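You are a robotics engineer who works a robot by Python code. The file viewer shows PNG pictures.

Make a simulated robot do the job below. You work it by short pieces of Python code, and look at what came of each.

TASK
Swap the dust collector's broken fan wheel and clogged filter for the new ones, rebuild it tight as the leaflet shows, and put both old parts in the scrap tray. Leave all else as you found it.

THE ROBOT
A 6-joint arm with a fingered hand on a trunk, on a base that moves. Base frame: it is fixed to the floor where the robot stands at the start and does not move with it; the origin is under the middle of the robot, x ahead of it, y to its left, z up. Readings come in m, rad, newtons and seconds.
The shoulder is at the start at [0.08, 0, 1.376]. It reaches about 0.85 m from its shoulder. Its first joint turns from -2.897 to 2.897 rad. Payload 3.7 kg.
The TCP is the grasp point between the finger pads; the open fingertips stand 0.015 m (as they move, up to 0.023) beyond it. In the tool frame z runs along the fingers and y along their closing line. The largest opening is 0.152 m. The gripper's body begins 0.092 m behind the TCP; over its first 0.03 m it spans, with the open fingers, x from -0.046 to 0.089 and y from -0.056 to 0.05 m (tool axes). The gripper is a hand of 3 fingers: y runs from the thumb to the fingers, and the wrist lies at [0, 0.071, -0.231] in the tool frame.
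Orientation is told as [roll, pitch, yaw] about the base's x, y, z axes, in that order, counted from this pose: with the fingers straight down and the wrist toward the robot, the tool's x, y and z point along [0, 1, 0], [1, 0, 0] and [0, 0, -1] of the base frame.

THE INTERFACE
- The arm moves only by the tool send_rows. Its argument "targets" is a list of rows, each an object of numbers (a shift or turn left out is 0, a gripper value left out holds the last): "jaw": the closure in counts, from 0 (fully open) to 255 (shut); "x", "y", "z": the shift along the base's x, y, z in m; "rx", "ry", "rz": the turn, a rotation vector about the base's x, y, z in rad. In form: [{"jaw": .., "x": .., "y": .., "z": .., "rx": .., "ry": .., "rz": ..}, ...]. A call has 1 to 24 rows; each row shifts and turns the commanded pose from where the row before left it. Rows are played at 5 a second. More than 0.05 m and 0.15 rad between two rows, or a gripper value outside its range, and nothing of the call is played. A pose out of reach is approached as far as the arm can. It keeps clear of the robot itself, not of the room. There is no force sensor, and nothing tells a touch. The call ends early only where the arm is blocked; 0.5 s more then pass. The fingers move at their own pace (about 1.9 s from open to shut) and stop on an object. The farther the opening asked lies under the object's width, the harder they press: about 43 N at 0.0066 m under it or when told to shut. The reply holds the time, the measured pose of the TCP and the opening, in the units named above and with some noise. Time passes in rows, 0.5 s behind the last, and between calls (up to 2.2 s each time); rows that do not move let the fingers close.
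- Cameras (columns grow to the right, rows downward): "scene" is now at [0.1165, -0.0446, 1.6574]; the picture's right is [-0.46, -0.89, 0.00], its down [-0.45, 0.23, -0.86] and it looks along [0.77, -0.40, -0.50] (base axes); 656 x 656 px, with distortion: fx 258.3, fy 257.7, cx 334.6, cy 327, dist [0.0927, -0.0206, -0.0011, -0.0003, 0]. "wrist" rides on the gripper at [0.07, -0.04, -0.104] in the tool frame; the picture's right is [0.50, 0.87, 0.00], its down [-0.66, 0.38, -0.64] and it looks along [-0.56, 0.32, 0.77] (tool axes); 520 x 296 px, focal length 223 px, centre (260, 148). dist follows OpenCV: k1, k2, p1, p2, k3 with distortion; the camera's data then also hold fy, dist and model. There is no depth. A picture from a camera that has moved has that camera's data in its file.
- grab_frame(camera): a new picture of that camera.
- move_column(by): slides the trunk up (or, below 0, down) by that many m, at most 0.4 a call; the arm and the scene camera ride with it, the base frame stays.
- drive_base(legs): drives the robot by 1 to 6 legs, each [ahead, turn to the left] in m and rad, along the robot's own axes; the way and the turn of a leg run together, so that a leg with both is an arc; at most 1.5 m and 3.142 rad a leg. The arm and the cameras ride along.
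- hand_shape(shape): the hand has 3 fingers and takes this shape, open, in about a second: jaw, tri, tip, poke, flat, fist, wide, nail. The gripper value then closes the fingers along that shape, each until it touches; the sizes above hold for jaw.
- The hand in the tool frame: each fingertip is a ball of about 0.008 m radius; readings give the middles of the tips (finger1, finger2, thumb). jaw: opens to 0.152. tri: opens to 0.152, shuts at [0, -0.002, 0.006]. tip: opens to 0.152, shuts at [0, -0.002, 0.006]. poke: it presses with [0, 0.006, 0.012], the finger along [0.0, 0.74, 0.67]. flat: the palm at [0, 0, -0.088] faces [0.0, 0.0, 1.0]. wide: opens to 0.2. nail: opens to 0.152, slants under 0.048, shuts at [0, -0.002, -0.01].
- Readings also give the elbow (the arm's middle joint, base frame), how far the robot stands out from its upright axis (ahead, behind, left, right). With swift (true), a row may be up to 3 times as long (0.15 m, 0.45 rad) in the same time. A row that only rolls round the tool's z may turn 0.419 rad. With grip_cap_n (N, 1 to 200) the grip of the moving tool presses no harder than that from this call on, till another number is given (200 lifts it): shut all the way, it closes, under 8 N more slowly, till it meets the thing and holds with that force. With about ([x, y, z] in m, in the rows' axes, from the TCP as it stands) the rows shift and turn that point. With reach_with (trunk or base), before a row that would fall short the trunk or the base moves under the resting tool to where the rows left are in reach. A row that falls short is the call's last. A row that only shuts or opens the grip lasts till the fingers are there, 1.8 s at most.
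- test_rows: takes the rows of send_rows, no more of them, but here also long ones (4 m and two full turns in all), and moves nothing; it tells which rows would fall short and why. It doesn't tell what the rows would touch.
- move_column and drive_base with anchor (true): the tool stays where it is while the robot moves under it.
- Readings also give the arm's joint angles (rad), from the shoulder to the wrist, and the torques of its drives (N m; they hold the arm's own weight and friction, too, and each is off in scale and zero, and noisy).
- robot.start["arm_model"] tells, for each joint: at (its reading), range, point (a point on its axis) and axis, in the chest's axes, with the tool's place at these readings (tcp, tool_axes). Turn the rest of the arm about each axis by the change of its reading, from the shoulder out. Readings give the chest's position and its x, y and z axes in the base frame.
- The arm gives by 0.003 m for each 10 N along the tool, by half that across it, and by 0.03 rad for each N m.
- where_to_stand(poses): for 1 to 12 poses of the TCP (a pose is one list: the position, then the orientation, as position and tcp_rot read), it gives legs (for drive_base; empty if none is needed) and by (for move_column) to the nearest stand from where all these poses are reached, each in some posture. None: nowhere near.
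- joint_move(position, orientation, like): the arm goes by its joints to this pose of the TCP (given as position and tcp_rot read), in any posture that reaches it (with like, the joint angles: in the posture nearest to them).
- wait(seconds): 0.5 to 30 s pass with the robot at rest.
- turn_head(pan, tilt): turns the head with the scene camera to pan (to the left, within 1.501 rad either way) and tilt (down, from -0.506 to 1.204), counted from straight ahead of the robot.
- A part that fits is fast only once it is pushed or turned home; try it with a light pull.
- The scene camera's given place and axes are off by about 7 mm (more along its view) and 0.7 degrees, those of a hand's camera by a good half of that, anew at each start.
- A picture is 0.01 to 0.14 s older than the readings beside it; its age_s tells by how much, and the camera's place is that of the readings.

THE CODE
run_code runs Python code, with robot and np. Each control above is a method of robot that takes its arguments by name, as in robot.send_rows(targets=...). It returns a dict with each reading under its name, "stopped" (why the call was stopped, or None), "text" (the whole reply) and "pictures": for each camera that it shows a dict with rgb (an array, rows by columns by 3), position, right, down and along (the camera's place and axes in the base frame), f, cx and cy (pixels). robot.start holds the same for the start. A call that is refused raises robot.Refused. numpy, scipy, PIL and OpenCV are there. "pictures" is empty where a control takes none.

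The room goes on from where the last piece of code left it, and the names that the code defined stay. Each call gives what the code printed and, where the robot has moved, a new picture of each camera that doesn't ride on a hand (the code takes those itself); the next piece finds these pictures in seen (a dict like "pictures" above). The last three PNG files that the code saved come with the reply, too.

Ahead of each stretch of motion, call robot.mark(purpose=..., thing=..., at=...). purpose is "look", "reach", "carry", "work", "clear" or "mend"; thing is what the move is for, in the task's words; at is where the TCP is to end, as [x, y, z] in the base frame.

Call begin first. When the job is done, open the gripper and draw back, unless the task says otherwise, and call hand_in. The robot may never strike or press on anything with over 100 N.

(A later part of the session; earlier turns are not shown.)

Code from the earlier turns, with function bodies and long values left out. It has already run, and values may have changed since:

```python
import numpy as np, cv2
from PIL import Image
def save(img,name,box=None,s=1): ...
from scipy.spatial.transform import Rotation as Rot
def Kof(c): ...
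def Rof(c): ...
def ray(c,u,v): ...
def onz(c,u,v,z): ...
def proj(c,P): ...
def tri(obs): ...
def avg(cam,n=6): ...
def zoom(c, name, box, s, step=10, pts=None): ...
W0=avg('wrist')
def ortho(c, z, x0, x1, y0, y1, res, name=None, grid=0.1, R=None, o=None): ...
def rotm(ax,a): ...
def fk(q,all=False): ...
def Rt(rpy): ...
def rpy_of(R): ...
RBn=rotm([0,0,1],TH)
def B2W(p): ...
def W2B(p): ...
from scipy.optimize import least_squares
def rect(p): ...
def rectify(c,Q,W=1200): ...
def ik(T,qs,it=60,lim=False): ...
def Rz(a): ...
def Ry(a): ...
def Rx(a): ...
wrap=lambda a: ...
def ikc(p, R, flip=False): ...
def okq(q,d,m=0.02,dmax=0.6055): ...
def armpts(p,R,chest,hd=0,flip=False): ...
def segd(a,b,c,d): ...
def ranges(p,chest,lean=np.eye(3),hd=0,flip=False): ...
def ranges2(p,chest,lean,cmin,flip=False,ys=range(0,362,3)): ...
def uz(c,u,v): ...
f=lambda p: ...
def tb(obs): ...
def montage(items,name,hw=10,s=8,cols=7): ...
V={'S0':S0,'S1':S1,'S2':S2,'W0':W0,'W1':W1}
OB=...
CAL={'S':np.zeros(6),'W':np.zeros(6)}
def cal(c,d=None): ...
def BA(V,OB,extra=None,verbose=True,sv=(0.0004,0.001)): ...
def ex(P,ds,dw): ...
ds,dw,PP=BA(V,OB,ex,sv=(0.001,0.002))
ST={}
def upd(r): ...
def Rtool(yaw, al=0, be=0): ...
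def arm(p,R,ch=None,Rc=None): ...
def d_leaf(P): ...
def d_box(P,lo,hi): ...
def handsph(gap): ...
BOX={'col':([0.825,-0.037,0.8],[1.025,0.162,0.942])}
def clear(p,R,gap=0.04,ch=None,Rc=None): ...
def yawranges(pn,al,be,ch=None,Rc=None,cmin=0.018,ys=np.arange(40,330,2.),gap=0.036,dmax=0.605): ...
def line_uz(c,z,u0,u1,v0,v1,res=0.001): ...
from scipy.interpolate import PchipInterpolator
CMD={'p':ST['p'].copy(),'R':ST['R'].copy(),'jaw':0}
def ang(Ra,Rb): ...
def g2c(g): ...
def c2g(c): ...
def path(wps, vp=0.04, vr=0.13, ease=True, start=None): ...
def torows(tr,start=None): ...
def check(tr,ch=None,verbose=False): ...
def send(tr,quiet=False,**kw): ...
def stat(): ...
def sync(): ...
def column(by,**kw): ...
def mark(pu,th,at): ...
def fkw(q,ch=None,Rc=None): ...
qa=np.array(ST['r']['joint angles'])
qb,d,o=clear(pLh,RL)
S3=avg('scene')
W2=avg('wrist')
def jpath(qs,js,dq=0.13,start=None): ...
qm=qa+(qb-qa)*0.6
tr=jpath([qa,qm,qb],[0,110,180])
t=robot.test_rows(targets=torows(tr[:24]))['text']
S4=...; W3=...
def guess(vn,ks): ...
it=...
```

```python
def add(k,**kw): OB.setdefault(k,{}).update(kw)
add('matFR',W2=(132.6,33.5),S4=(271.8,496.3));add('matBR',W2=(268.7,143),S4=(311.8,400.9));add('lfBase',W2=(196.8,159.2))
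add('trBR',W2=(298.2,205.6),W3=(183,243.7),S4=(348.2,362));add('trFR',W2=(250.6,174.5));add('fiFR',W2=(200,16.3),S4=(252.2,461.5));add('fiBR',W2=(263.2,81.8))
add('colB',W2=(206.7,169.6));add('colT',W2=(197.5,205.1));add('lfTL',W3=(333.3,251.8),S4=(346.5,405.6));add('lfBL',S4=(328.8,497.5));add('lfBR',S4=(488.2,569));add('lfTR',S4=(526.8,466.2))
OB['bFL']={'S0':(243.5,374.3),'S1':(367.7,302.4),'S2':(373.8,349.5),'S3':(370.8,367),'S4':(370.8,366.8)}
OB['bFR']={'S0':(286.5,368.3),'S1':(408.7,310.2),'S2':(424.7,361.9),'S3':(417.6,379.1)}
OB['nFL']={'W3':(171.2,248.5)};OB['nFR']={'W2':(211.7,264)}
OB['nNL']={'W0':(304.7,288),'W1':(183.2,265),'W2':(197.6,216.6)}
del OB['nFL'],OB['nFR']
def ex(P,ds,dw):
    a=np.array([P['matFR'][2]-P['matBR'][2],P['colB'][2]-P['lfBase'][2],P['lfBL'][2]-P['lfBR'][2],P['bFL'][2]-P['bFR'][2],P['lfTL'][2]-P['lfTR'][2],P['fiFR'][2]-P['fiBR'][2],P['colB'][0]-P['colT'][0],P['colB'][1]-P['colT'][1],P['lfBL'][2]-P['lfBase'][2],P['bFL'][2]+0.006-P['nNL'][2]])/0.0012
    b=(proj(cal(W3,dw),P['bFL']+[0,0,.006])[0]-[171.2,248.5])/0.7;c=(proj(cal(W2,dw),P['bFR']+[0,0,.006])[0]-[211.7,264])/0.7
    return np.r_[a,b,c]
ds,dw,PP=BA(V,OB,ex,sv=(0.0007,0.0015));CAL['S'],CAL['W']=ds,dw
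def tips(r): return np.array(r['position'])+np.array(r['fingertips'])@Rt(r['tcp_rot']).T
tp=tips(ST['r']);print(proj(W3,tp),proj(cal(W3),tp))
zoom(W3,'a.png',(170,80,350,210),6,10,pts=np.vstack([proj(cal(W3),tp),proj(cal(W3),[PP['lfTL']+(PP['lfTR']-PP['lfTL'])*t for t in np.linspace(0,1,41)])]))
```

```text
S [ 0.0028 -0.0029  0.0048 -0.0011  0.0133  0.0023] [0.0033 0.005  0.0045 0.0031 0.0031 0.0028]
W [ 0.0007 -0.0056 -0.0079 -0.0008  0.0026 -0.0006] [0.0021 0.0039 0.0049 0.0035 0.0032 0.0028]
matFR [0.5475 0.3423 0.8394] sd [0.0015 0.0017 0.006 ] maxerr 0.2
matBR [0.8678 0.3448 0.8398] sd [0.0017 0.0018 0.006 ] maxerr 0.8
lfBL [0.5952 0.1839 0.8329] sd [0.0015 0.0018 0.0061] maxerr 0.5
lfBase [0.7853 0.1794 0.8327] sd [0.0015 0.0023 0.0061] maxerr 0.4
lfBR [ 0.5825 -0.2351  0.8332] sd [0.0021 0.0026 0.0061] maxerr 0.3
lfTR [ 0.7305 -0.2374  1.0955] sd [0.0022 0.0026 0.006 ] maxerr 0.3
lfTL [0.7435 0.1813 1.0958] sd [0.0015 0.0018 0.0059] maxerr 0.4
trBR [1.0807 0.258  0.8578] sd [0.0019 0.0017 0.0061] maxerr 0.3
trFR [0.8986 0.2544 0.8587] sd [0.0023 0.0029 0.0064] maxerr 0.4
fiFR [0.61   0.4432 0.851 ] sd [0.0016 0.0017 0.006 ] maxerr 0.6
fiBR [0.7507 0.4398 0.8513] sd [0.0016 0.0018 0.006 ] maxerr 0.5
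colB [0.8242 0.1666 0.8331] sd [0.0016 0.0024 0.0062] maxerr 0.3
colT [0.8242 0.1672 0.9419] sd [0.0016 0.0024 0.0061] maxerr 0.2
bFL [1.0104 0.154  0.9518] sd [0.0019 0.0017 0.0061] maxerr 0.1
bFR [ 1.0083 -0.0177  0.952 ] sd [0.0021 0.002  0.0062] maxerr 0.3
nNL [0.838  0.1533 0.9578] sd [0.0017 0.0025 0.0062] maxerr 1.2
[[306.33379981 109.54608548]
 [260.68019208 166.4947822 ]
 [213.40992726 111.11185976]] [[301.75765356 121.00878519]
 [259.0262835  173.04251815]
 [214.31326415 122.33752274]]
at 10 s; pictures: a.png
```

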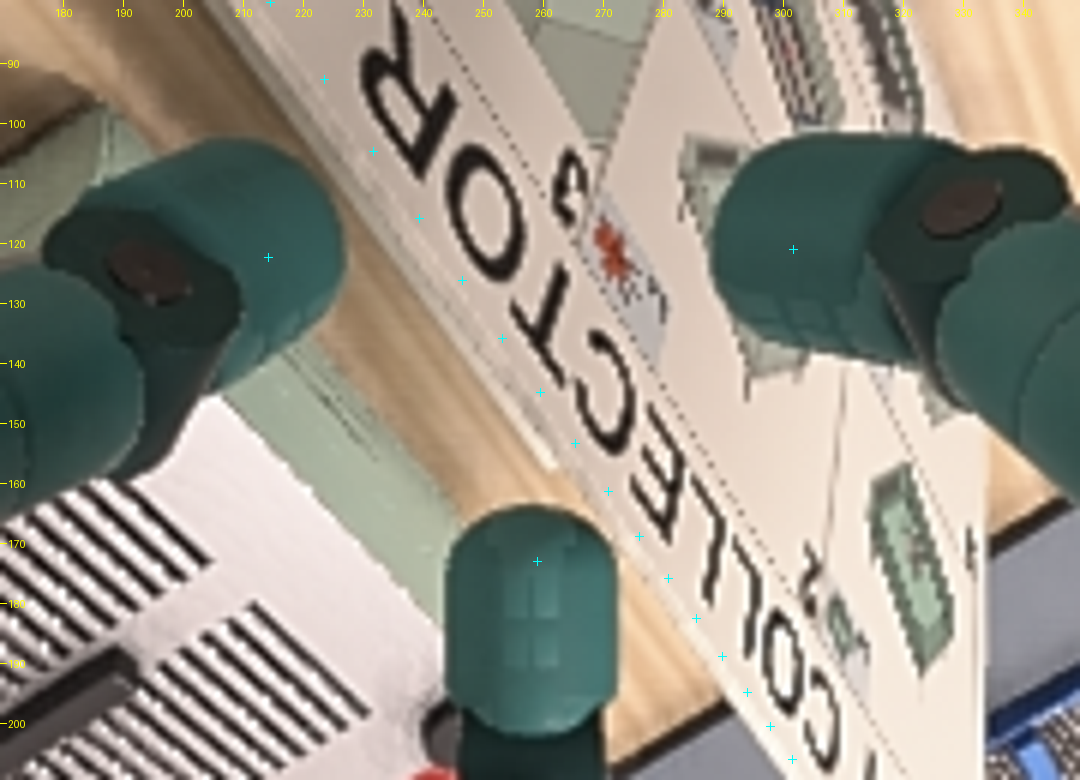

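```python
from scipy.ndimage import map_coordinates
def radial_edge(img,c0,angs,r0,r1,score):
    S=score(img.astype(float));out=[]
    for a in np.radians(angs):
        rr=np.arange(r0,r1,0.1);u=c0[0]+rr*np.cos(a);v=c0[1]+rr*np.sin(a)
        s=map_coordinates(S,[v,u],order=3,prefilter=True) if False else map_coordinates(S,[v,u],order=1)
        g=np.convolve(np.gradient(s),np.ones(11)/11,'same');g[:6]=g[-6:]=0;i=np.argmax(g);w=np.clip(g[max(0,i-12):i+13]-0.5*g[i],0,None)
        ii=np.arange(len(g))[max(0,i-12):i+13];r_=np.interp((w*ii).sum()/w.sum(),np.arange(len(g)),rr);out.append([c0[0]+r_*np.cos(a),c0[1]+r_*np.sin(a)])
    return np.array(out)
red=lambda im:im[...,0]
def cone(c,E):
    r=np.array([ray(c,*e) for e in E]);n=np.linalg.lstsq(r,np.ones(len(r)),rcond=None)[0];ca=1/np.linalg.norm(n);n*=ca
    return n,np.arccos(ca),np.std(np.arccos(r@n))*c['f']
ARC=[(W3,(258,177),range(180,361,10),9,19),(W3,(304,118),range(130,271,10),10,22),(W3,(210,119),range(250,400,10),10,22),
     (W2,(258,219),range(180,361,10),7,16),(W2,(408,78),range(170,331,10),16,32),(W2,(105,78),range(210,371,10),16,34)]
pts=[];CN=[]
for c,c0,an,r0,r1 in ARC:
    E=radial_edge(c['rgb'],c0,an,r0,r1,red);pts.append(E);n,a,sd=cone(c,E);CN.append((n,a))
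    print(np.round(proj(c,c['position']+n)[0],2),round(a,4),round(sd,2))
zoom(W3,'a.png',(170,80,350,210),5,10,pts=np.vstack(pts[:3]));zoom(W2,'b.png',(50,40,470,250),2.7,10,pts=np.vstack(pts[3:]))
```

```text
[258.17 178.19] 0.0659 0.21
[303.01 119.61] 0.0718 1.06
[210.07 119.84] 0.0737 0.61
[258.46 219.98] 0.0507 0.17
[404.61  77.84] 0.0766 0.23
[109.71  79.21] 0.078 0.38
at 10 s; pictures: a.png, b.png
```

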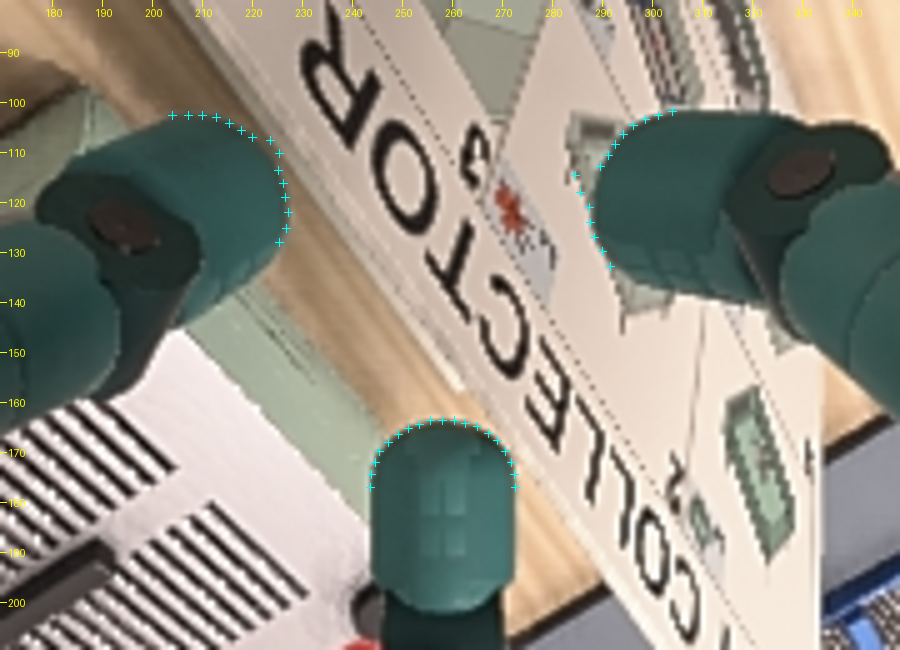

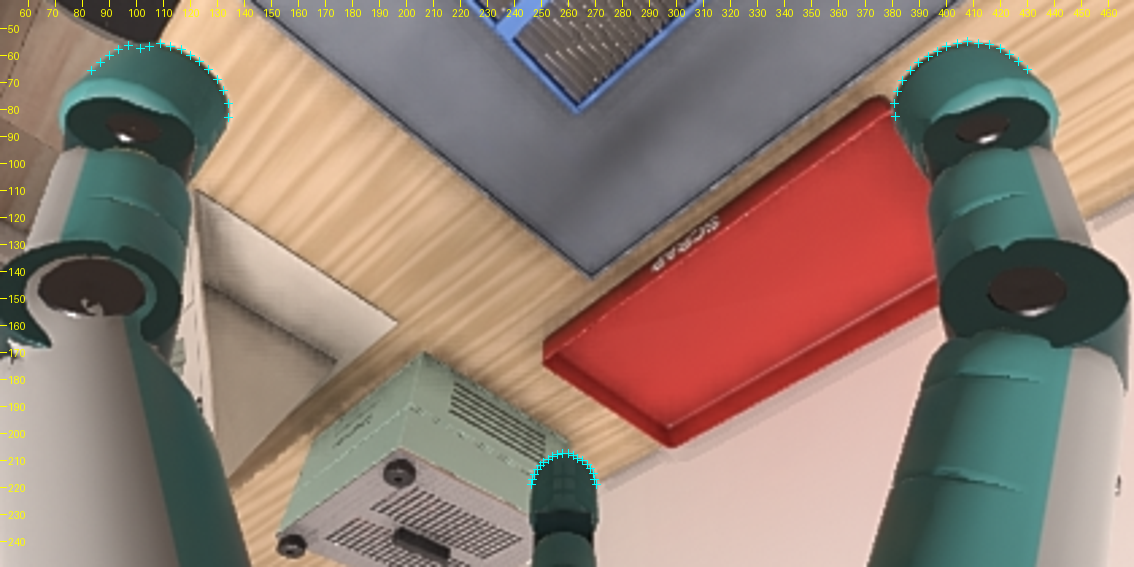

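```python
CT=np.array([0.07,-0.04,-0.104])
RTC=(Rt(robot.start['tcp_rot']).T@Rof(robot.start['pictures']['wrist']));print(RTC, Rt(robot.start['tcp_rot']).T@(robot.start['pictures']['wrist']['position']-np.array(robot.start['position'])))
_x=np.array([0.5,0.866025,0]);_z=np.array([-0.866025*np.sin(np.radians(40)),0.5*np.sin(np.radians(40)),np.cos(np.radians(40))])
CTOOL=dict(position=CT+[0.0,0,0],right=_x,along=_z,down=np.cross(_z,_x),f=W3['f'],cx=260.,cy=148.)
CTOOL['position']=np.mean([Rt(robot.start['tcp_rot']).T@(W0['position']-np.array(robot.start['position'])),Rt(ST['r']['tcp_rot']).T@(W3['position']-np.array(ST['r']['position']))],0);print(CTOOL)
TO=np.array([[0.0728,0.0422,0.006],[-0.0728,0.0422,0.006],[0,-0.084,0.006]]);TH_=np.array([[0.026,0.015,0.006],[-0.026,0.015,0.006],[0,-0.030,0.006]])
def tipres(dw):
    c=cal(CTOOL,dw)
    def dist(P,u,v): r=ray(c,u,v);d=P-c['position'];return np.linalg.norm(d-r*(d@r))
    a=[dist(TH_[1],258.1,163.4)-.008,dist(TO[1],258.4,207.4)-.008,dist(TH_[0],288,122)-.008,dist(TH_[2],227,123)-.008,dist(TO[0],380.7,80)-.008,dist(TO[2],134,82)-.008]
    b=[proj(c,TH_[1])[0,0]-258.1,proj(c,TO[1])[0,0]-258.4]
    return np.r_[np.array(a)/0.0007,np.array(b)/0.6]
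ex2=lambda P,ds,dw:np.r_[ex(P,ds,dw),tipres(dw)]
ds,dw,PP=BA(V,OB,ex2,sv=(0.0007,0.0015));CAL['S'],CAL['W']=ds,dw
print(np.round(tipres(dw),2))
# top edge of the leaflet seen in W3
for u,v in [(207,80),(231,112),(264,157),(300,208)]:
    print(np.round(W2B(onz(cal(W3),u,v,PP['lfTL'][2])),4))
```

```text
[[ 4.98733701e-01 -6.63327985e-01 -5.57954001e-01]
 [ 8.66804566e-01  3.81706184e-01  3.21037103e-01]
 [ 8.58833286e-07 -6.43685010e-01  7.65298668e-01]] [ 0.07023815 -0.0410376  -0.10264764]
{'position': array([ 0.06971621, -0.04074293, -0.10349901]), 'right': array([0.5     , 0.866025, 0.      ]), 'along': array([-0.55667014,  0.3213938 ,  0.76604444]), 'down': array([-0.66341364,  0.38302222, -0.64278716]), 'f': 223.2, 'cx': 260.0, 'cy': 148.0}
S [ 0.0024 -0.0027  0.0063 -0.0011  0.014   0.0024] [0.0029 0.0025 0.0024 0.0028 0.0029 0.0027]
W [ 0.0017 -0.0049 -0.0068 -0.0008  0.0011  0.0002] [0.0005 0.0008 0.0009 0.0034 0.0024 0.0026]
matFR [0.5484 0.3422 0.8394] sd [0.0009 0.0011 0.0013] maxerr 0.2
matBR [0.8683 0.3443 0.8399] sd [0.0012 0.0014 0.0016] maxerr 0.9
lfBL [0.5959 0.1839 0.833 ] sd [0.0011 0.0013 0.0018] maxerr 0.5
lfBase [0.7858 0.1792 0.8328] sd [0.0011 0.002  0.002 ] maxerr 0.4
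lfBR [ 0.583  -0.2346  0.8333] sd [0.0018 0.0021 0.0021] maxerr 0.3
lfTR [ 0.7306 -0.2367  1.0954] sd [0.0019 0.0021 0.0018] maxerr 0.3
lfTL [0.7437 0.1812 1.0958] sd [0.001  0.0014 0.0014] maxerr 0.4
trBR [1.0804 0.2576 0.8581] sd [0.0015 0.0015 0.0021] maxerr 0.3
trFR [0.8991 0.2538 0.8586] sd [0.002  0.0027 0.0026] maxerr 0.3
fiFR [0.611  0.4429 0.8509] sd [0.0008 0.001  0.0015] maxerr 0.6
fiBR [0.7516 0.4394 0.8513] sd [0.001  0.0011 0.0016] maxerr 0.4
colB [0.8246 0.1663 0.8331] sd [0.0012 0.0022 0.0021] maxerr 0.3
colT [0.8247 0.1669 0.9417] sd [0.0012 0.0022 0.0018] maxerr 0.2
bFL [1.0101 0.1539 0.9521] sd [0.0016 0.0014 0.002 ] maxerr 0.1
bFR [ 1.0081 -0.0176  0.9522] sd [0.0018 0.0018 0.0021] maxerr 0.3
nNL [0.8383 0.1531 0.9579] sd [0.0013 0.0023 0.002 ] maxerr 1.3
[ 0.12  0.1  -0.22 -0.49 -0.12 -0.29 -0.16  0.16]
[ 0.7389 -0.0923  1.0958]
[ 0.7391 -0.0646  1.0958]
[ 0.74   -0.0142  1.0958]
[0.7426 0.0681 1.0958]
at 10 s; pictures: none, as the robot has not moved
```

```python
sync();RL=Rz(np.radians(-1.8))@Ry(np.radians(15))@Rtool(120)
pL=np.array([0.7346,-0.05,1.086])
mark('reach','leaflet (in the way of the arm)',pL)
tr=path([([0.742,-0.05,1.108],RL,180),(pL,RL,195)],vp=0.015)+[(pL,RL,255)];check(tr)
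r=send(tr,grip_cap_n=8);print(r['fingertips'],r['joint torques'])
Sa=avg('scene');Wa=avg('wrist')
mark('work','leaflet: try whether it slides',pL+[0,-0.005,0.001])
r=send([(pL+[0,-0.0025,0.0005],RL,255),(pL+[0,-0.005,0.001],RL,255)]);print(r['fingertips'],r['joint torques'])
Sb=avg('scene');Wb=avg('wrist')
def shift(a,b,box):
    A=cv2.cvtColor(a['rgb'],cv2.COLOR_RGB2GRAY)[box[1]:box[3],box[0]:box[2]].astype(np.float32);B=cv2.cvtColor(b['rgb'],cv2.COLOR_RGB2GRAY)[box[1]:box[3],box[0]:box[2]].astype(np.float32)
    M=np.eye(2,3,dtype=np.float32);cc,M=cv2.findTransformECC(A,B,M,cv2.MOTION_TRANSLATION,(3,100,1e-6),None,3);return np.round(M[:,2],2),round(cc,3)
print('leaflet',shift(Sa,Sb,(462,470,512,530)),'wheel',shift(Sa,Sb,(180,405,280,465)))
Image.fromarray(np.vstack([Wa['rgb'],Wb['rgb']])).resize((1040,1184),Image.BICUBIC).save('a.png')
```

```text
rows 6 bad [] d 0.448..0.461 maxdq 0.04 {'armleaf': (0.127, 4), 'handleaf': (-0.009, 5), 'wall': (0.274, 1), 'table': (0.235, 4), 'col': (0.147, 4)}
t 12.9 p [ 0.7359 -0.0507  1.0857] err mm [ 1.3 -0.7 -0.3] deg [ 0.24 -0.07  0.25] gap 0.0005 q [0.457, 0.518, 0.0, 1.67, -0.588, -1.89, -2.615] ch [0.2613 0.0704 1.4755]
[[0.0109, 0.0057, 0.0073], [-0.0068, 0.0045, 0.0058], [0.0001, -0.0086, 0.0062]] [-1.63, 11.59, -1.86, 5.76, -0.53, 0.32, -0.01]
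t 13.7 p [ 0.7363 -0.0544  1.0874] err mm [1.7 0.6 0.4] deg [-0.19  0.03 -0.17] gap 0.0 q [0.466, 0.522, 0.0, 1.665, -0.595, -1.887, -2.616] ch [0.2613 0.0705 1.4756]
[[0.0096, 0.0059, 0.0074], [-0.0068, 0.0045, 0.0058], [-0.0001, -0.0071, 0.0055]] [-0.89, 13.05, -1.37, 5.78, -0.64, 0.5, -0.05]
leaflet (array([2.1 , 1.32], dtype=float32), 0.977) wheel (array([0.06, 0.01], dtype=float32), 0.995)
at 14 s; pictures: scene, a.png
```

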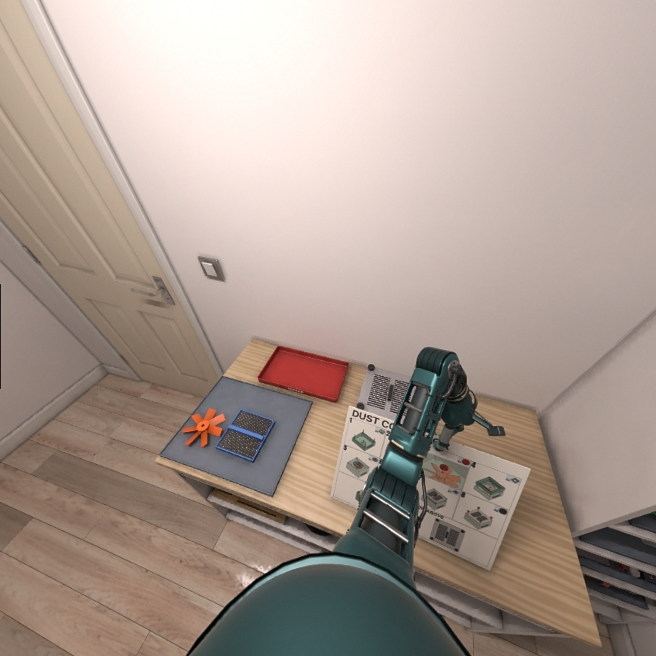

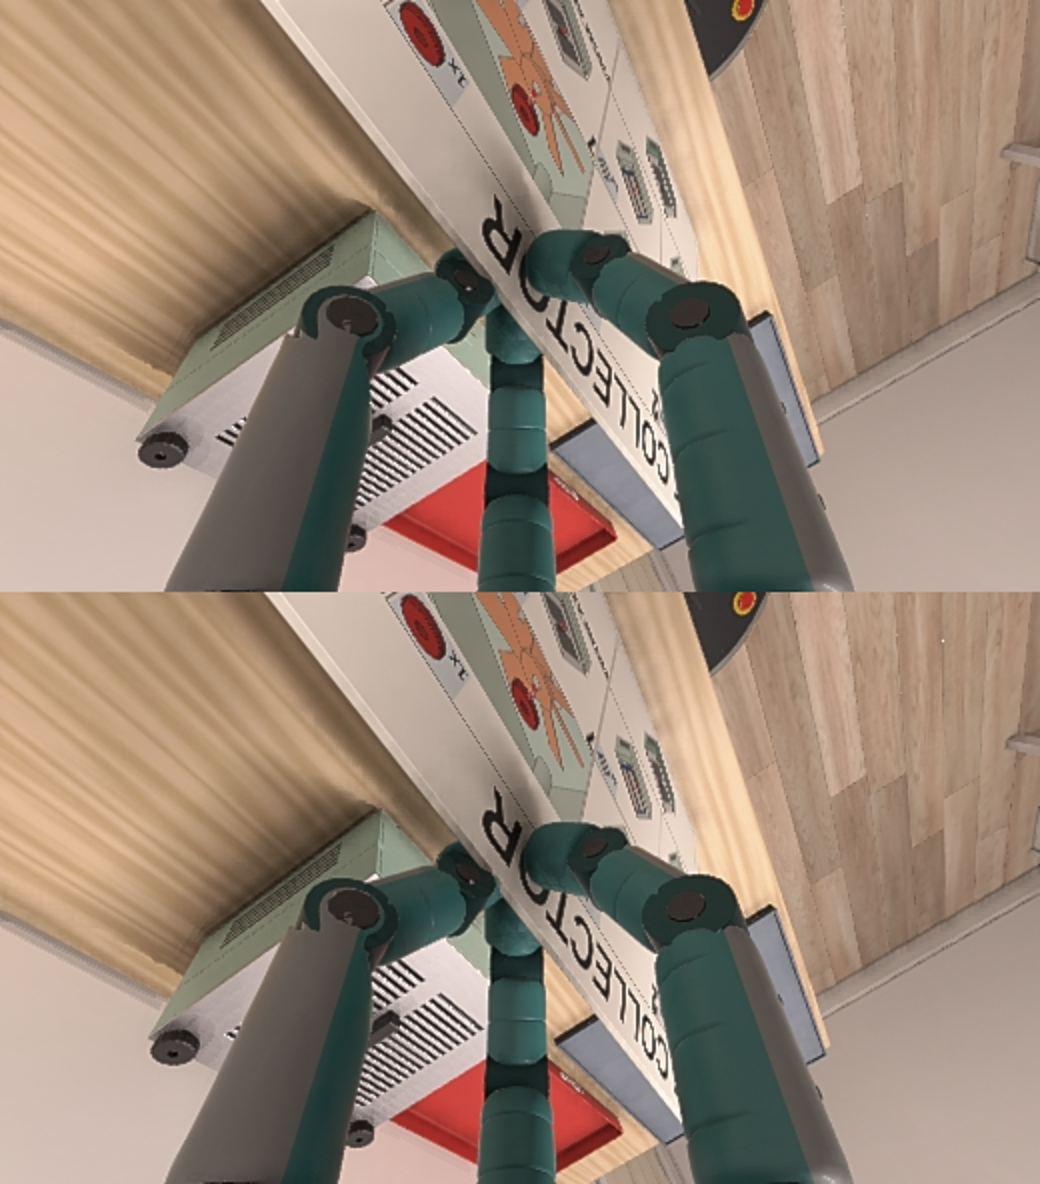

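```python
ortho(cal(S4),0.833,0.45,1.15,-0.6,0.85,0.0012,'a.png',grid=0.05,R=RBn,o=np.zeros(3));
pL2=pL+[-0.025,-0.165,0.001]
mark('carry','leaflet: slide it aside',pL2)
r=send(path([(pL+[-0.008,-0.06,0.001],RL,255)],vp=0.012),grip_cap_n=18);print(r['fingertips'],r['joint torques'])
Sb=avg('scene');Wb=avg('wrist')
zoom(Sb,'b.png',(300,330,620,640),3,20,pts=proj(cal(Sb),[PP[k]+B2W([-0.008,-0.06,0]) for k in ['lfBL','lfBR','lfTR','lfTL']]))
zoom(Wb,'c.png',(0,0,520,296),2,20)
```

```text
t 15.2 p [ 0.7291 -0.109   1.0871] err mm [2.5 1.  0.1] deg [-0.12  0.13 -0.34] gap 0.0009 q [0.59, 0.541, 0.0, 1.63, -0.546, -1.82, -2.695] ch [0.2614 0.0704 1.4756]
[[0.0095, 0.0055, 0.0054], [-0.0059, 0.0036, 0.0052], [0.0003, -0.0065, 0.006]] [-1.19, 12.75, -1.24, 6.1, -0.58, 0.58, -0.08]
at 15 s; pictures: scene, a.png, b.png, c.png
```

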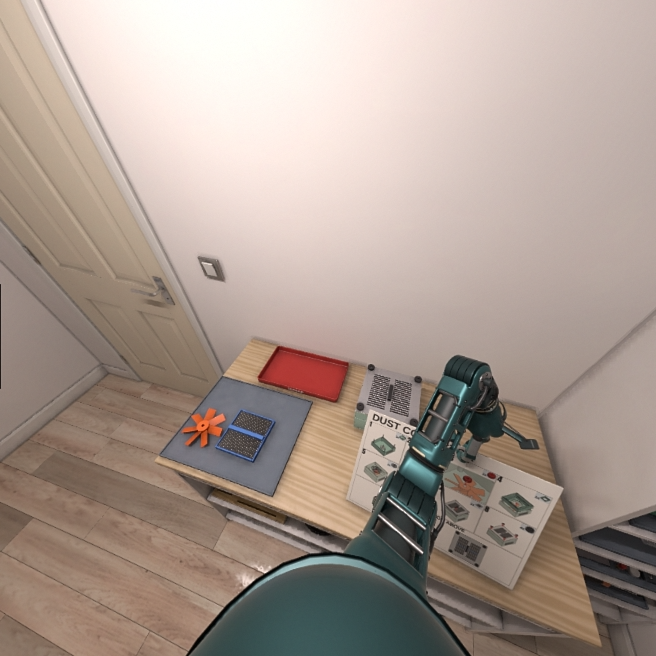

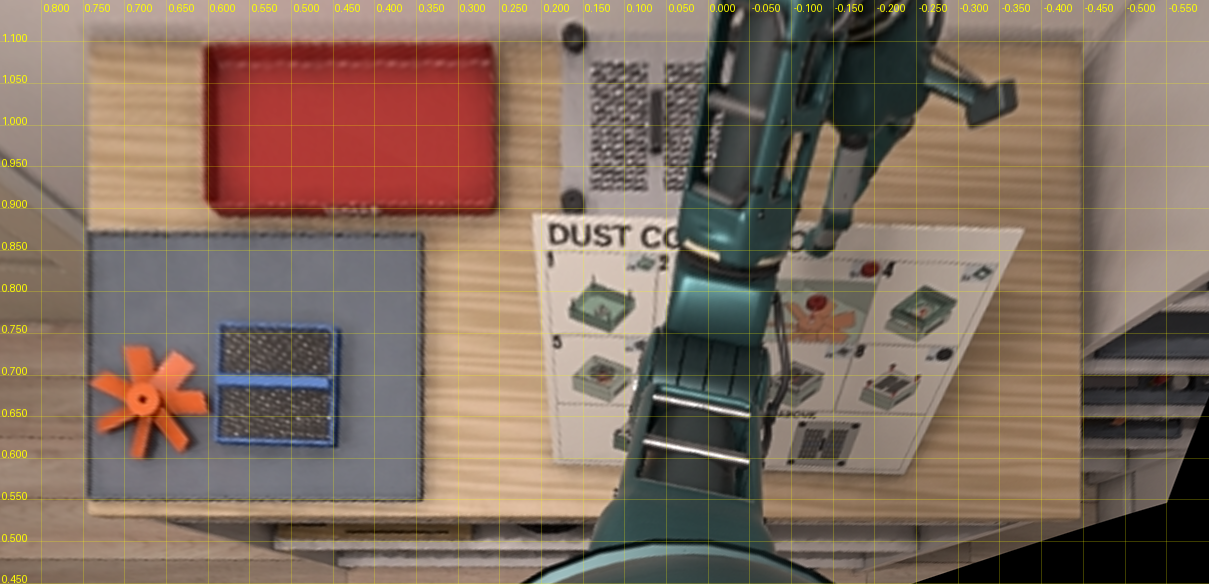

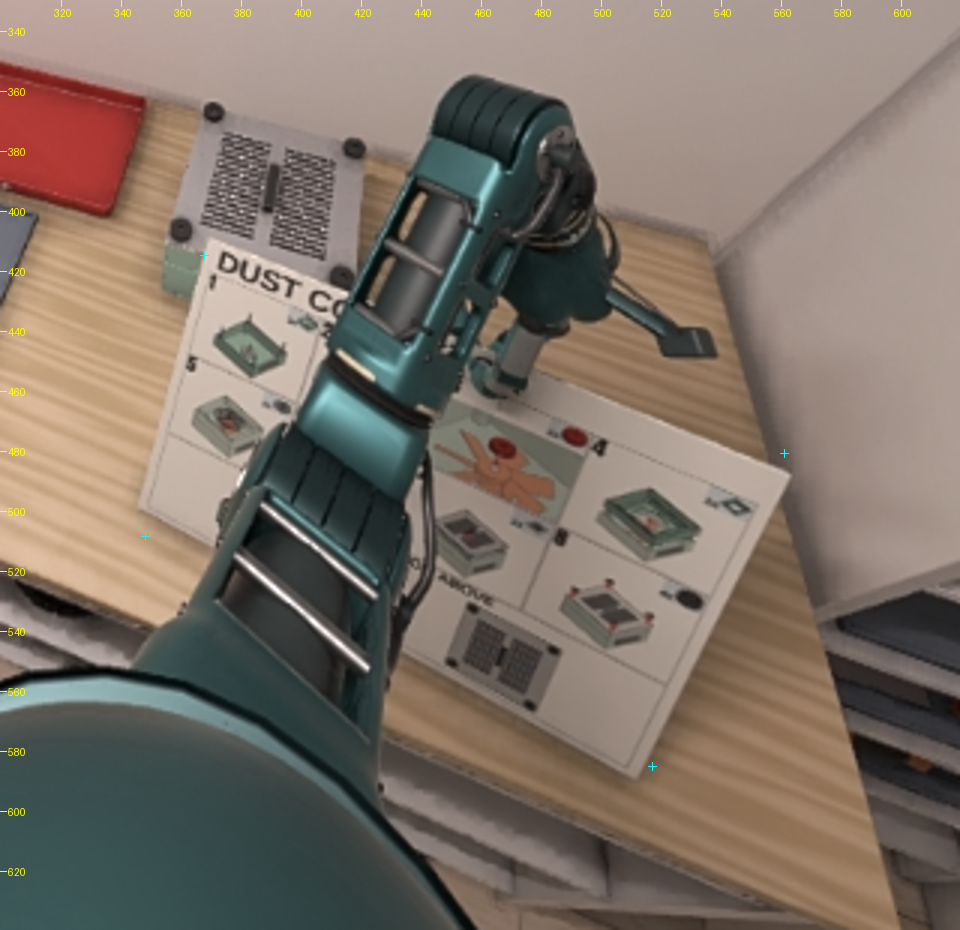

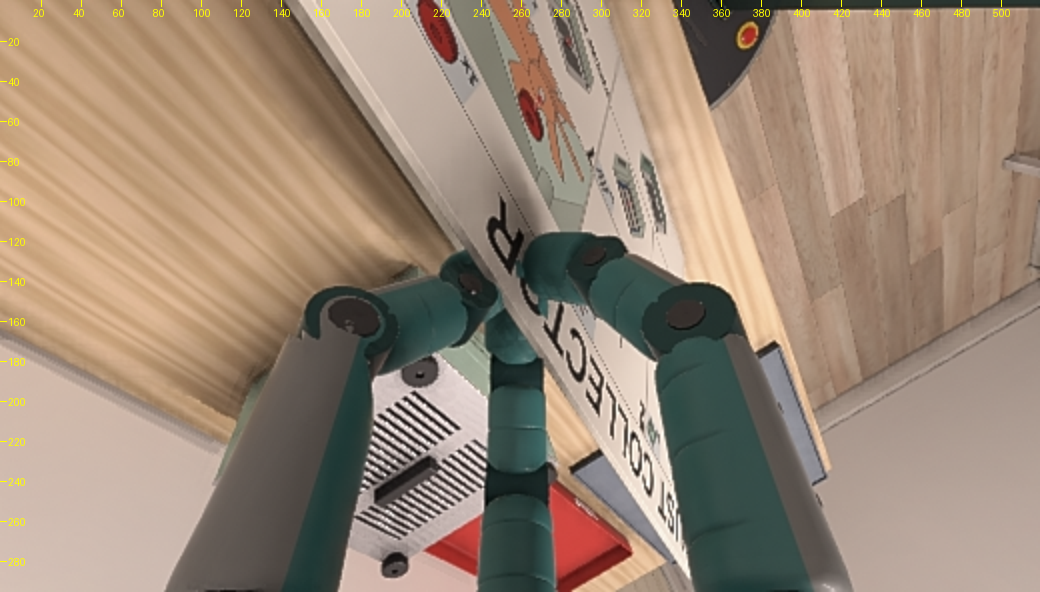

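```python
LC=np.array([W2B(PP[k]) for k in ['lfBL','lfBR','lfTR','lfTL']]);LG=np.array([0.731,-0.05,1.081])
def leafpose(c,uv,flat=False):
    def P(x): return (LC-LG)@Rot.from_rotvec(x[3:]).as_matrix().T+LG+x[:3]
    idx=[i for i in range(4) if uv[i] is not None]
    f=lambda x:np.r_[(proj(cal(c),P(x)[idx]@RBn.T)-np.array([uv[i] for i in idx])).ravel(),(np.array([x[2],x[3],x[4]])*1e4 if flat else x*0.1)]
    s=least_squares(f,np.zeros(6));print('shift',np.round(s.x[:3],4),'deg',np.round(np.degrees(s.x[3:]),1),np.round(s.fun[:2*len(idx)],1));print(np.round(P(s.x),3));return s.x
uv=[(345.4,499),(511.8,589),(563,487.7),(368.8,409)]
montage([('',Sb,*p) for p in uv],'a.png');leafpose(Sb,uv);leafpose(Sb,uv,True);
```

```text
shift [-0.0105 -0.0578  0.0048] deg [ 0.2 -0.8 -4.1] [ 0.2  0.1 -0.1  0.   0.1  0.  -0.1 -0.1]
[[ 0.606  0.136  0.837]
 [ 0.563 -0.281  0.836]
 [ 0.707 -0.294  1.1  ]
 [ 0.75   0.122  1.102]]
shift [-0.0073 -0.0591  0.    ] deg [ 0.  -0.  -4.4] [ 0.7  0.3 -0.   0.8 -0.9 -0.5  0.5 -0.4]
[[ 0.607  0.134  0.833]
 [ 0.562 -0.282  0.833]
 [ 0.709 -0.295  1.095]
 [ 0.754  0.121  1.096]]
at 15 s; pictures: a.png
```

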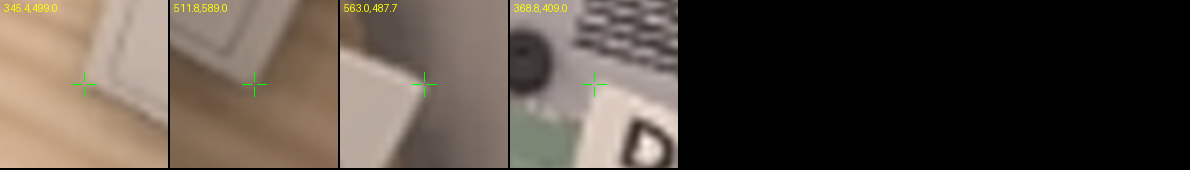

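```python
RL2=Rz(np.radians(4))@RL
pL2=pL+[-0.022,-0.175,0.0005]
mark('carry','leaflet: slide it aside',pL2)
tr=path([(pL2,RL2,255)],vp=0.014);check(tr)
r=send(tr,grip_cap_n=35);print(r['fingertips'],r['joint torques'])
Sb=avg('scene');Wb=avg('wrist')
zoom(Sb,'b.png',(300,330,656,656),3,20,pts=proj(cal(Sb),[PP[k]+B2W([-0.022,-0.175,0]) for k in ['lfBL','lfBR','lfTR','lfTL']]))
zoom(Wb,'c.png',(0,0,520,296),2,20)
```

```text
rows 10 bad [] d 0.467..0.497 maxdq 0.03 {'armleaf': (0.131, 0), 'handleaf': (-0.009, 0), 'wall': (0.29, 0), 'table': (0.238, 0), 'col': (0.175, 0)}
t 17.7 p [ 0.7137 -0.2233  1.0869] err mm [1.1 1.7 0.4] deg [ 0.22  0.33 -0.1 ] gap 0.0014 q [0.834, 0.632, 0.0, 1.456, -0.407, -1.627, -2.897] ch [0.2614 0.0706 1.4756]
[[0.0092, 0.0049, 0.0058], [-0.0059, 0.0026, 0.0053], [0.0005, -0.0047, 0.0055]] [-0.91, 13.46, -1.66, 6.25, -0.53, 0.78, -0.02]
at 18 s; pictures: scene, b.png, c.png
```

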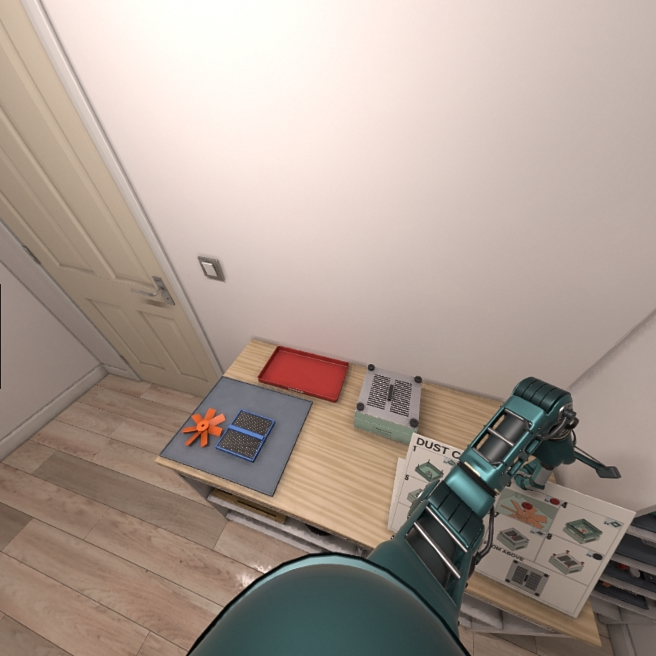

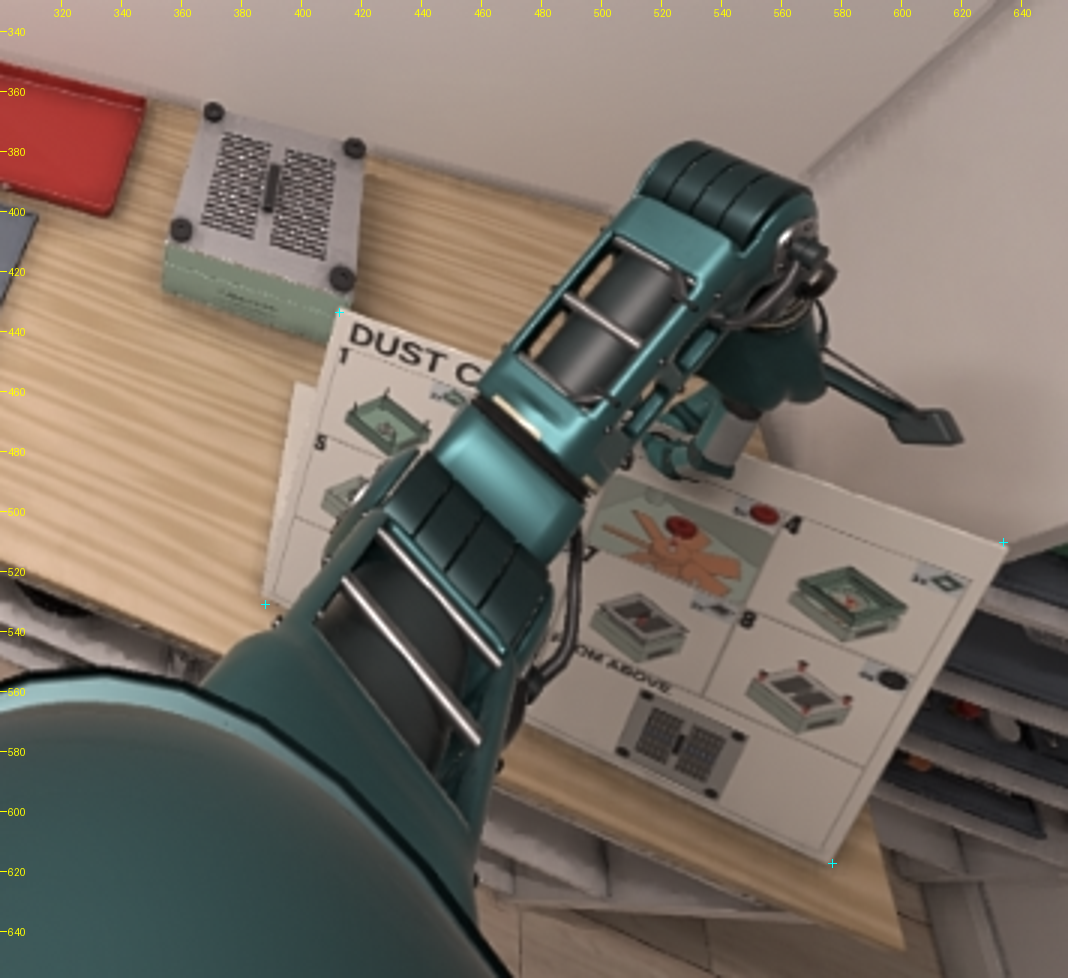

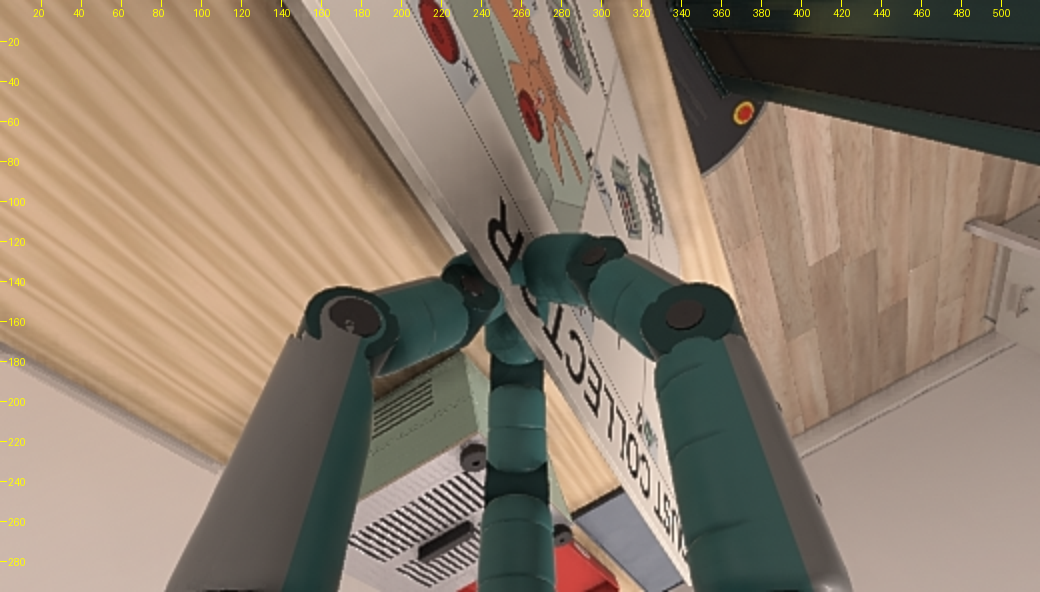

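```python
uv=[(386.8,528.7),(576.5,617.3),(635,511.7),(412.8,431.8)]
montage([('',Sb,*p) for p in uv],'a.png');x=leafpose(Sb,uv,True)
LO=np.r_[((LC[0]-LG)@Rot.from_rotvec(x[3:]).as_matrix().T+LG+x[:3])[:2],0];LR=Rz(np.radians(-1.8)+x[5]);print(LO)
S5=Sb;W5=Wb
NUT={'NL':np.array([0.8383,0.1531,0.952]),'NR':np.array([0.8365,-0.0183,0.952]),'FL':np.array([1.0101,0.1525,0.952]),'FR':np.array([1.0081,-0.019,0.952]),'hub':np.array([0.923,0.067,0.885])}
BOX['col']=([0.823,-0.033,0.8],[1.024,0.167,0.942])
for nm in NUT:
  for al in ([0,8] if nm[0]!='F' else [8,12,16]):
    res=[]
    for be in (range(0,360,30) if al else [0]):
        for cz in np.arange(1.2,1.481,0.02):
            for a,b,c in yawranges(NUT[nm],al,be,ch=np.r_[ST['ch'][:2],cz],ys=np.arange(1,359,3.)): res.append((b-a,be,round(float(cz),2),a,b,c))
    res.sort(reverse=True);print(nm,al,[x for x in res if x[3]<165][:3],'|',[x for x in res if x[3]>=165][:2])
```

```text
shift [-0.0206 -0.1756  0.    ] deg [ 0.  -0.  -0.9] [ 0.8 -0.1 -0.3  0.7 -0.4 -0.4  0.2  0.1]
[[ 0.579  0.01   0.833]
 [ 0.56  -0.408  0.833]
 [ 0.707 -0.412  1.095]
 [ 0.727  0.005  1.096]]
[0.57894907 0.01033591 0.        ]
NL 0 [(117, 0, 1.44, 61, 178, 0.079), (114, 0, 1.42, 64, 178, 0.079), (108, 0, 1.46, 70, 178, 0.079)] | [(117, 0, 1.44, 196, 313, 0.071), (114, 0, 1.42, 196, 310, 0.065)]
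NL 8 [(177, 270, 1.46, 1, 178, 0.07), (162, 240, 1.46, 13, 175, 0.064), (141, 210, 1.46, 34, 175, 0.063)] | [(162, 270, 1.46, 196, 358, 0.099), (159, 300, 1.46, 199, 358, 0.094)]
NR 0 [(63, 0, 1.48, 97, 160, 0.018), (60, 0, 1.46, 97, 157, 0.018), (60, 0, 1.44, 97, 157, 0.018)] | [(120, 0, 1.42, 178, 298, 0.031), (111, 0, 1.44, 178, 289, 0.031)]
NR 8 [(99, 30, 1.38, 58, 157, 0.018), (93, 30, 1.4, 64, 157, 0.019), (90, 30, 1.42, 70, 160, 0.02)] | [(147, 300, 1.46, 178, 325, 0.031), (144, 270, 1.46, 178, 322, 0.035)]
FL 8 [(45, 150, 1.2, 130, 175, 0.031), (42, 150, 1.24, 133, 175, 0.031), (42, 150, 1.22, 133, 175, 0.031)] | [(12, 120, 1.36, 166, 178, 0.033), (9, 90, 1.36, 169, 178, 0.034)]
FL 12 [(57, 180, 1.22, 118, 175, 0.027), (57, 180, 1.2, 118, 175, 0.027), (57, 150, 1.22, 118, 175, 0.033)] | [(21, 60, 1.38, 193, 214, 0.019), (21, 60, 1.36, 193, 214, 0.019)]
FL 16 [(72, 180, 1.22, 103, 175, 0.028), (72, 180, 1.2, 103, 175, 0.028), (66, 180, 1.24, 106, 172, 0.029)] | [(66, 30, 1.2, 196, 262, 0.02), (63, 30, 1.24, 196, 259, 0.02)]
FR 8 [(24, 150, 1.3, 136, 160, 0.026), (24, 120, 1.32, 139, 163, 0.025), (18, 120, 1.3, 133, 151, 0.021)] | [(21, 60, 1.32, 181, 202, 0.021), (18, 90, 1.32, 178, 196, 0.02)]
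FR 12 [(39, 150, 1.32, 121, 160, 0.018), (33, 180, 1.28, 118, 151, 0.023), (33, 150, 1.34, 127, 160, 0.034)] | [(33, 30, 1.34, 181, 214, 0.018), (33, 30, 1.32, 181, 214, 0.018)]
FR 16 [(36, 150, 1.36, 121, 157, 0.028), (33, 180, 1.32, 112, 145, 0.031), (30, 150, 1.38, 127, 157, 0.044)] | [(39, 30, 1.36, 184, 223, 0.024), (30, 30, 1.38, 184, 214, 0.027)]
hub 0 [(87, 0, 1.2, 79, 166, 0.039), (84, 0, 1.22, 82, 166, 0.039), (81, 0, 1.24, 85, 166, 0.04)] | [(36, 0, 1.4, 184, 220, 0.02), (24, 0, 1.42, 184, 208, 0.032)]
hub 8 [(114, 240, 1.22, 52, 166, 0.024), (108, 240, 1.24, 58, 166, 0.024), (108, 210, 1.24, 55, 163, 0.019)] | [(66, 330, 1.38, 190, 256, 0.019), (63, 300, 1.36, 187, 250, 0.026)]
at 18 s; pictures: a.png
```

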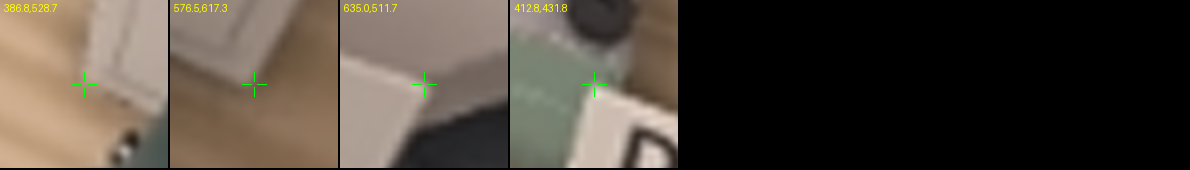

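```python
LEAF_HOLD=(CMD['p'].copy(),CMD['R'].copy())
def tcp(pn,R): return np.array(pn)-R@[0,0,0.006]
p0=CMD['p'].copy();R0=CMD['R'].copy()
Rn=Rtool(78);ph=tcp(NUT['NL']+[0,0,0.04],Rn)
trA=[(p0,R0,185)]
trB=path([(p0+[0.008,0,0.024],R0,180),([0.765,-0.18,1.13],Ry(.15)@Rtool(117),180),([0.84,0.02,1.10],Rtool(100),180),(ph,Rn,180)],vp=[0.02,0.035,0.045,0.04],start=trA[-1])
tr=trA+trB;bad=check(tr,verbose=True)
```

```text
0 [ 0.713 -0.225  1.086] [ 0.84  0.62  1.47 -0.4  -1.62 -2.9 ] 0.4972 {'armleaf': 0.137, 'handleaf': -0.006, 'wall': 0.303, 'table': 0.235, 'col': 0.225}
1 [ 0.714 -0.225  1.097] [ 0.84  0.64  1.48 -0.41 -1.65 -2.91] 0.4953 {'armleaf': 0.14, 'handleaf': -0.003, 'wall': 0.302, 'table': 0.245, 'col': 0.23}
2 [ 0.722 -0.225  1.112] [ 0.83  0.67  1.48 -0.41 -1.68 -2.91] 0.4961 {'armleaf': 0.144, 'handleaf': 0.009, 'wall': 0.294, 'table': 0.261, 'col': 0.238}
3 [ 0.744 -0.206  1.125] [ 0.78  0.69  1.49 -0.43 -1.7  -2.82] 0.493 {'armleaf': 0.143, 'handleaf': 0.022, 'wall': 0.279, 'table': 0.274, 'col': 0.228}
4 [ 0.767 -0.177  1.13 ] [ 0.71  0.7   1.51 -0.47 -1.72 -2.71] 0.4905 {'armleaf': 0.139, 'handleaf': 0.029, 'wall': 0.263, 'table': 0.28, 'col': 0.21}
5 [ 0.787 -0.143  1.128] [ 0.63  0.7   1.5  -0.52 -1.74 -2.59] 0.4924 {'armleaf': 0.133, 'handleaf': 0.038, 'wall': 0.247, 'table': 0.278, 'col': 0.19}
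6 [ 0.806 -0.103  1.124] [ 0.54  0.7   1.48 -0.58 -1.76 -2.46] 0.4961 {'armleaf': 0.128, 'handleaf': 0.05, 'wall': 0.231, 'table': 0.274, 'col': 0.171}
7 [ 0.823 -0.06   1.117] [ 0.44  0.7   1.44 -0.63 -1.79 -2.31] 0.5017 {'armleaf': 0.127, 'handleaf': 0.059, 'wall': 0.218, 'table': 0.268, 'col': 0.159}
8 [ 0.835 -0.018  1.109] [ 0.35  0.7   1.41 -0.68 -1.81 -2.17] 0.5073 {'armleaf': 0.131, 'handleaf': 0.064, 'wall': 0.209, 'table': 0.261, 'col': 0.152}
9 [0.84 0.02 1.1 ] [ 0.27  0.69  1.39 -0.72 -1.85 -2.04] 0.5102 {'armleaf': 0.139, 'handleaf': 0.07, 'wall': 0.206, 'table': 0.252, 'col': 0.143}
10 [0.84  0.052 1.087] [ 0.21  0.69  1.33 -0.74 -1.89 -1.89] 0.5206 {'armleaf': 0.148, 'handleaf': 0.087, 'wall': 0.204, 'table': 0.239, 'col': 0.13}
11 [0.84  0.084 1.067] [ 0.14  0.7   1.23 -0.75 -1.92 -1.72] 0.5354 {'armleaf': 0.157, 'handleaf': 0.076, 'wall': 0.201, 'table': 0.219, 'col': 0.11}
12 [0.839 0.113 1.042] [ 0.09  0.72  1.09 -0.72 -1.92 -1.53] 0.5535 {'armleaf': 0.166, 'handleaf': 0.077, 'wall': 0.199, 'table': 0.194, 'col': 0.085}
13 [0.839 0.14  1.013] [ 0.04  0.76  0.9  -0.68 -1.89 -1.32] 0.5743 {'armleaf': 0.177, 'handleaf': 0.094, 'wall': 0.198, 'table': 0.165, 'col': 0.056}
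14 [0.838 0.153 0.998] [ 0.02  0.8   0.78 -0.65 -1.86 -1.21] 0.5854 {'armleaf': 0.184, 'handleaf': 0.106, 'wall': 0.198, 'table': 0.15, 'col': 0.041}
rows 15 bad [] d 0.490..0.585 maxdq 0.21 {'armleaf': (0.127, 7), 'handleaf': (-0.006, 0), 'wall': (0.198, 13), 'table': (0.15, 14), 'col': (0.041, 14)}
at 18 s; pictures: none, as the robot has not moved
```

```python
mark('clear','leaflet',p0+[0.008,0,0.024])
r=send(trA,quiet=True,grip_cap_n=200)
mark('reach','near left lid nut',ph)
r=send(trB);print(r['text'])
W6=avg('wrist');S6=avg('scene')
def circ(c0,r,n=16): return np.array([np.array(c0)+r*np.array([np.cos(a),np.sin(a),0]) for a in np.linspace(0,2*np.pi,n,endpoint=False)])
def pj(c,P): return proj(cal(c),np.atleast_2d(P)@RBn.T)
def oz(c,u,v,z): return W2B(onz(cal(c),u,v,z))
zoom(W6,'a.png',(0,0,520,296),2.2,20)
u,v=pj(W6,NUT['NL'])[0].astype(int)
zoom(W6,'b.png',(u-35,v-35,u+35,v+35),12,5,pts=np.vstack([pj(W6,circ(np.r_[NUT['NL'][:2],0.958],0.013)),pj(W6,np.r_[NUT['NL'][:2],0.958])]))
```

```text
t 22.6 p [0.8407 0.1568 0.9995] err mm [2.4 3.7 1.5] deg [-0.31 -0.34  0.08] gap 0.0436 q [0.014, 0.822, 0.0, 0.73, -0.646, -1.843, -1.192] ch [0.2611 0.0708 1.4756]
t: 22.6
position: [0.8526, -0.0661, 0.9995]
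tcp_rot: [-0.007, 0.004, 1.101]
finger_gap: 0.0436
shape: jaw
fingertips: [[0.0258, 0.0155, 0.0062], [-0.0262, 0.0156, 0.006], [-0.0003, -0.031, 0.0063]]
joint angles: [0.014, 0.822, 0.0, 0.73, -0.646, -1.843, -1.192]
joint torques: [-0.79, 14.47, -1.64, 5.93, -0.54, -0.18, -0.02]
elbow: [0.6228, 0.0022, 1.2663]
joints allow a turn about the tool's z of: [0.175, -1.745]
trunk travel left (down, up): [-0.837, 0.003]
robot x, y, heading: [0.271, 0.0012, 0.007]
stands out: [0.66, 0.268, 0.304, 0.304]
chest position: [0.2705, 0.0008, 1.4756]
chest axes: [[1.0, 0.0063, 0.0], [-0.0063, 1.0, -0.0001], [0.0, 0.0001, 1.0]]
head pan, tilt: [0.049, 0.75]
at 23 s; pictures: scene, a.png, b.png
```

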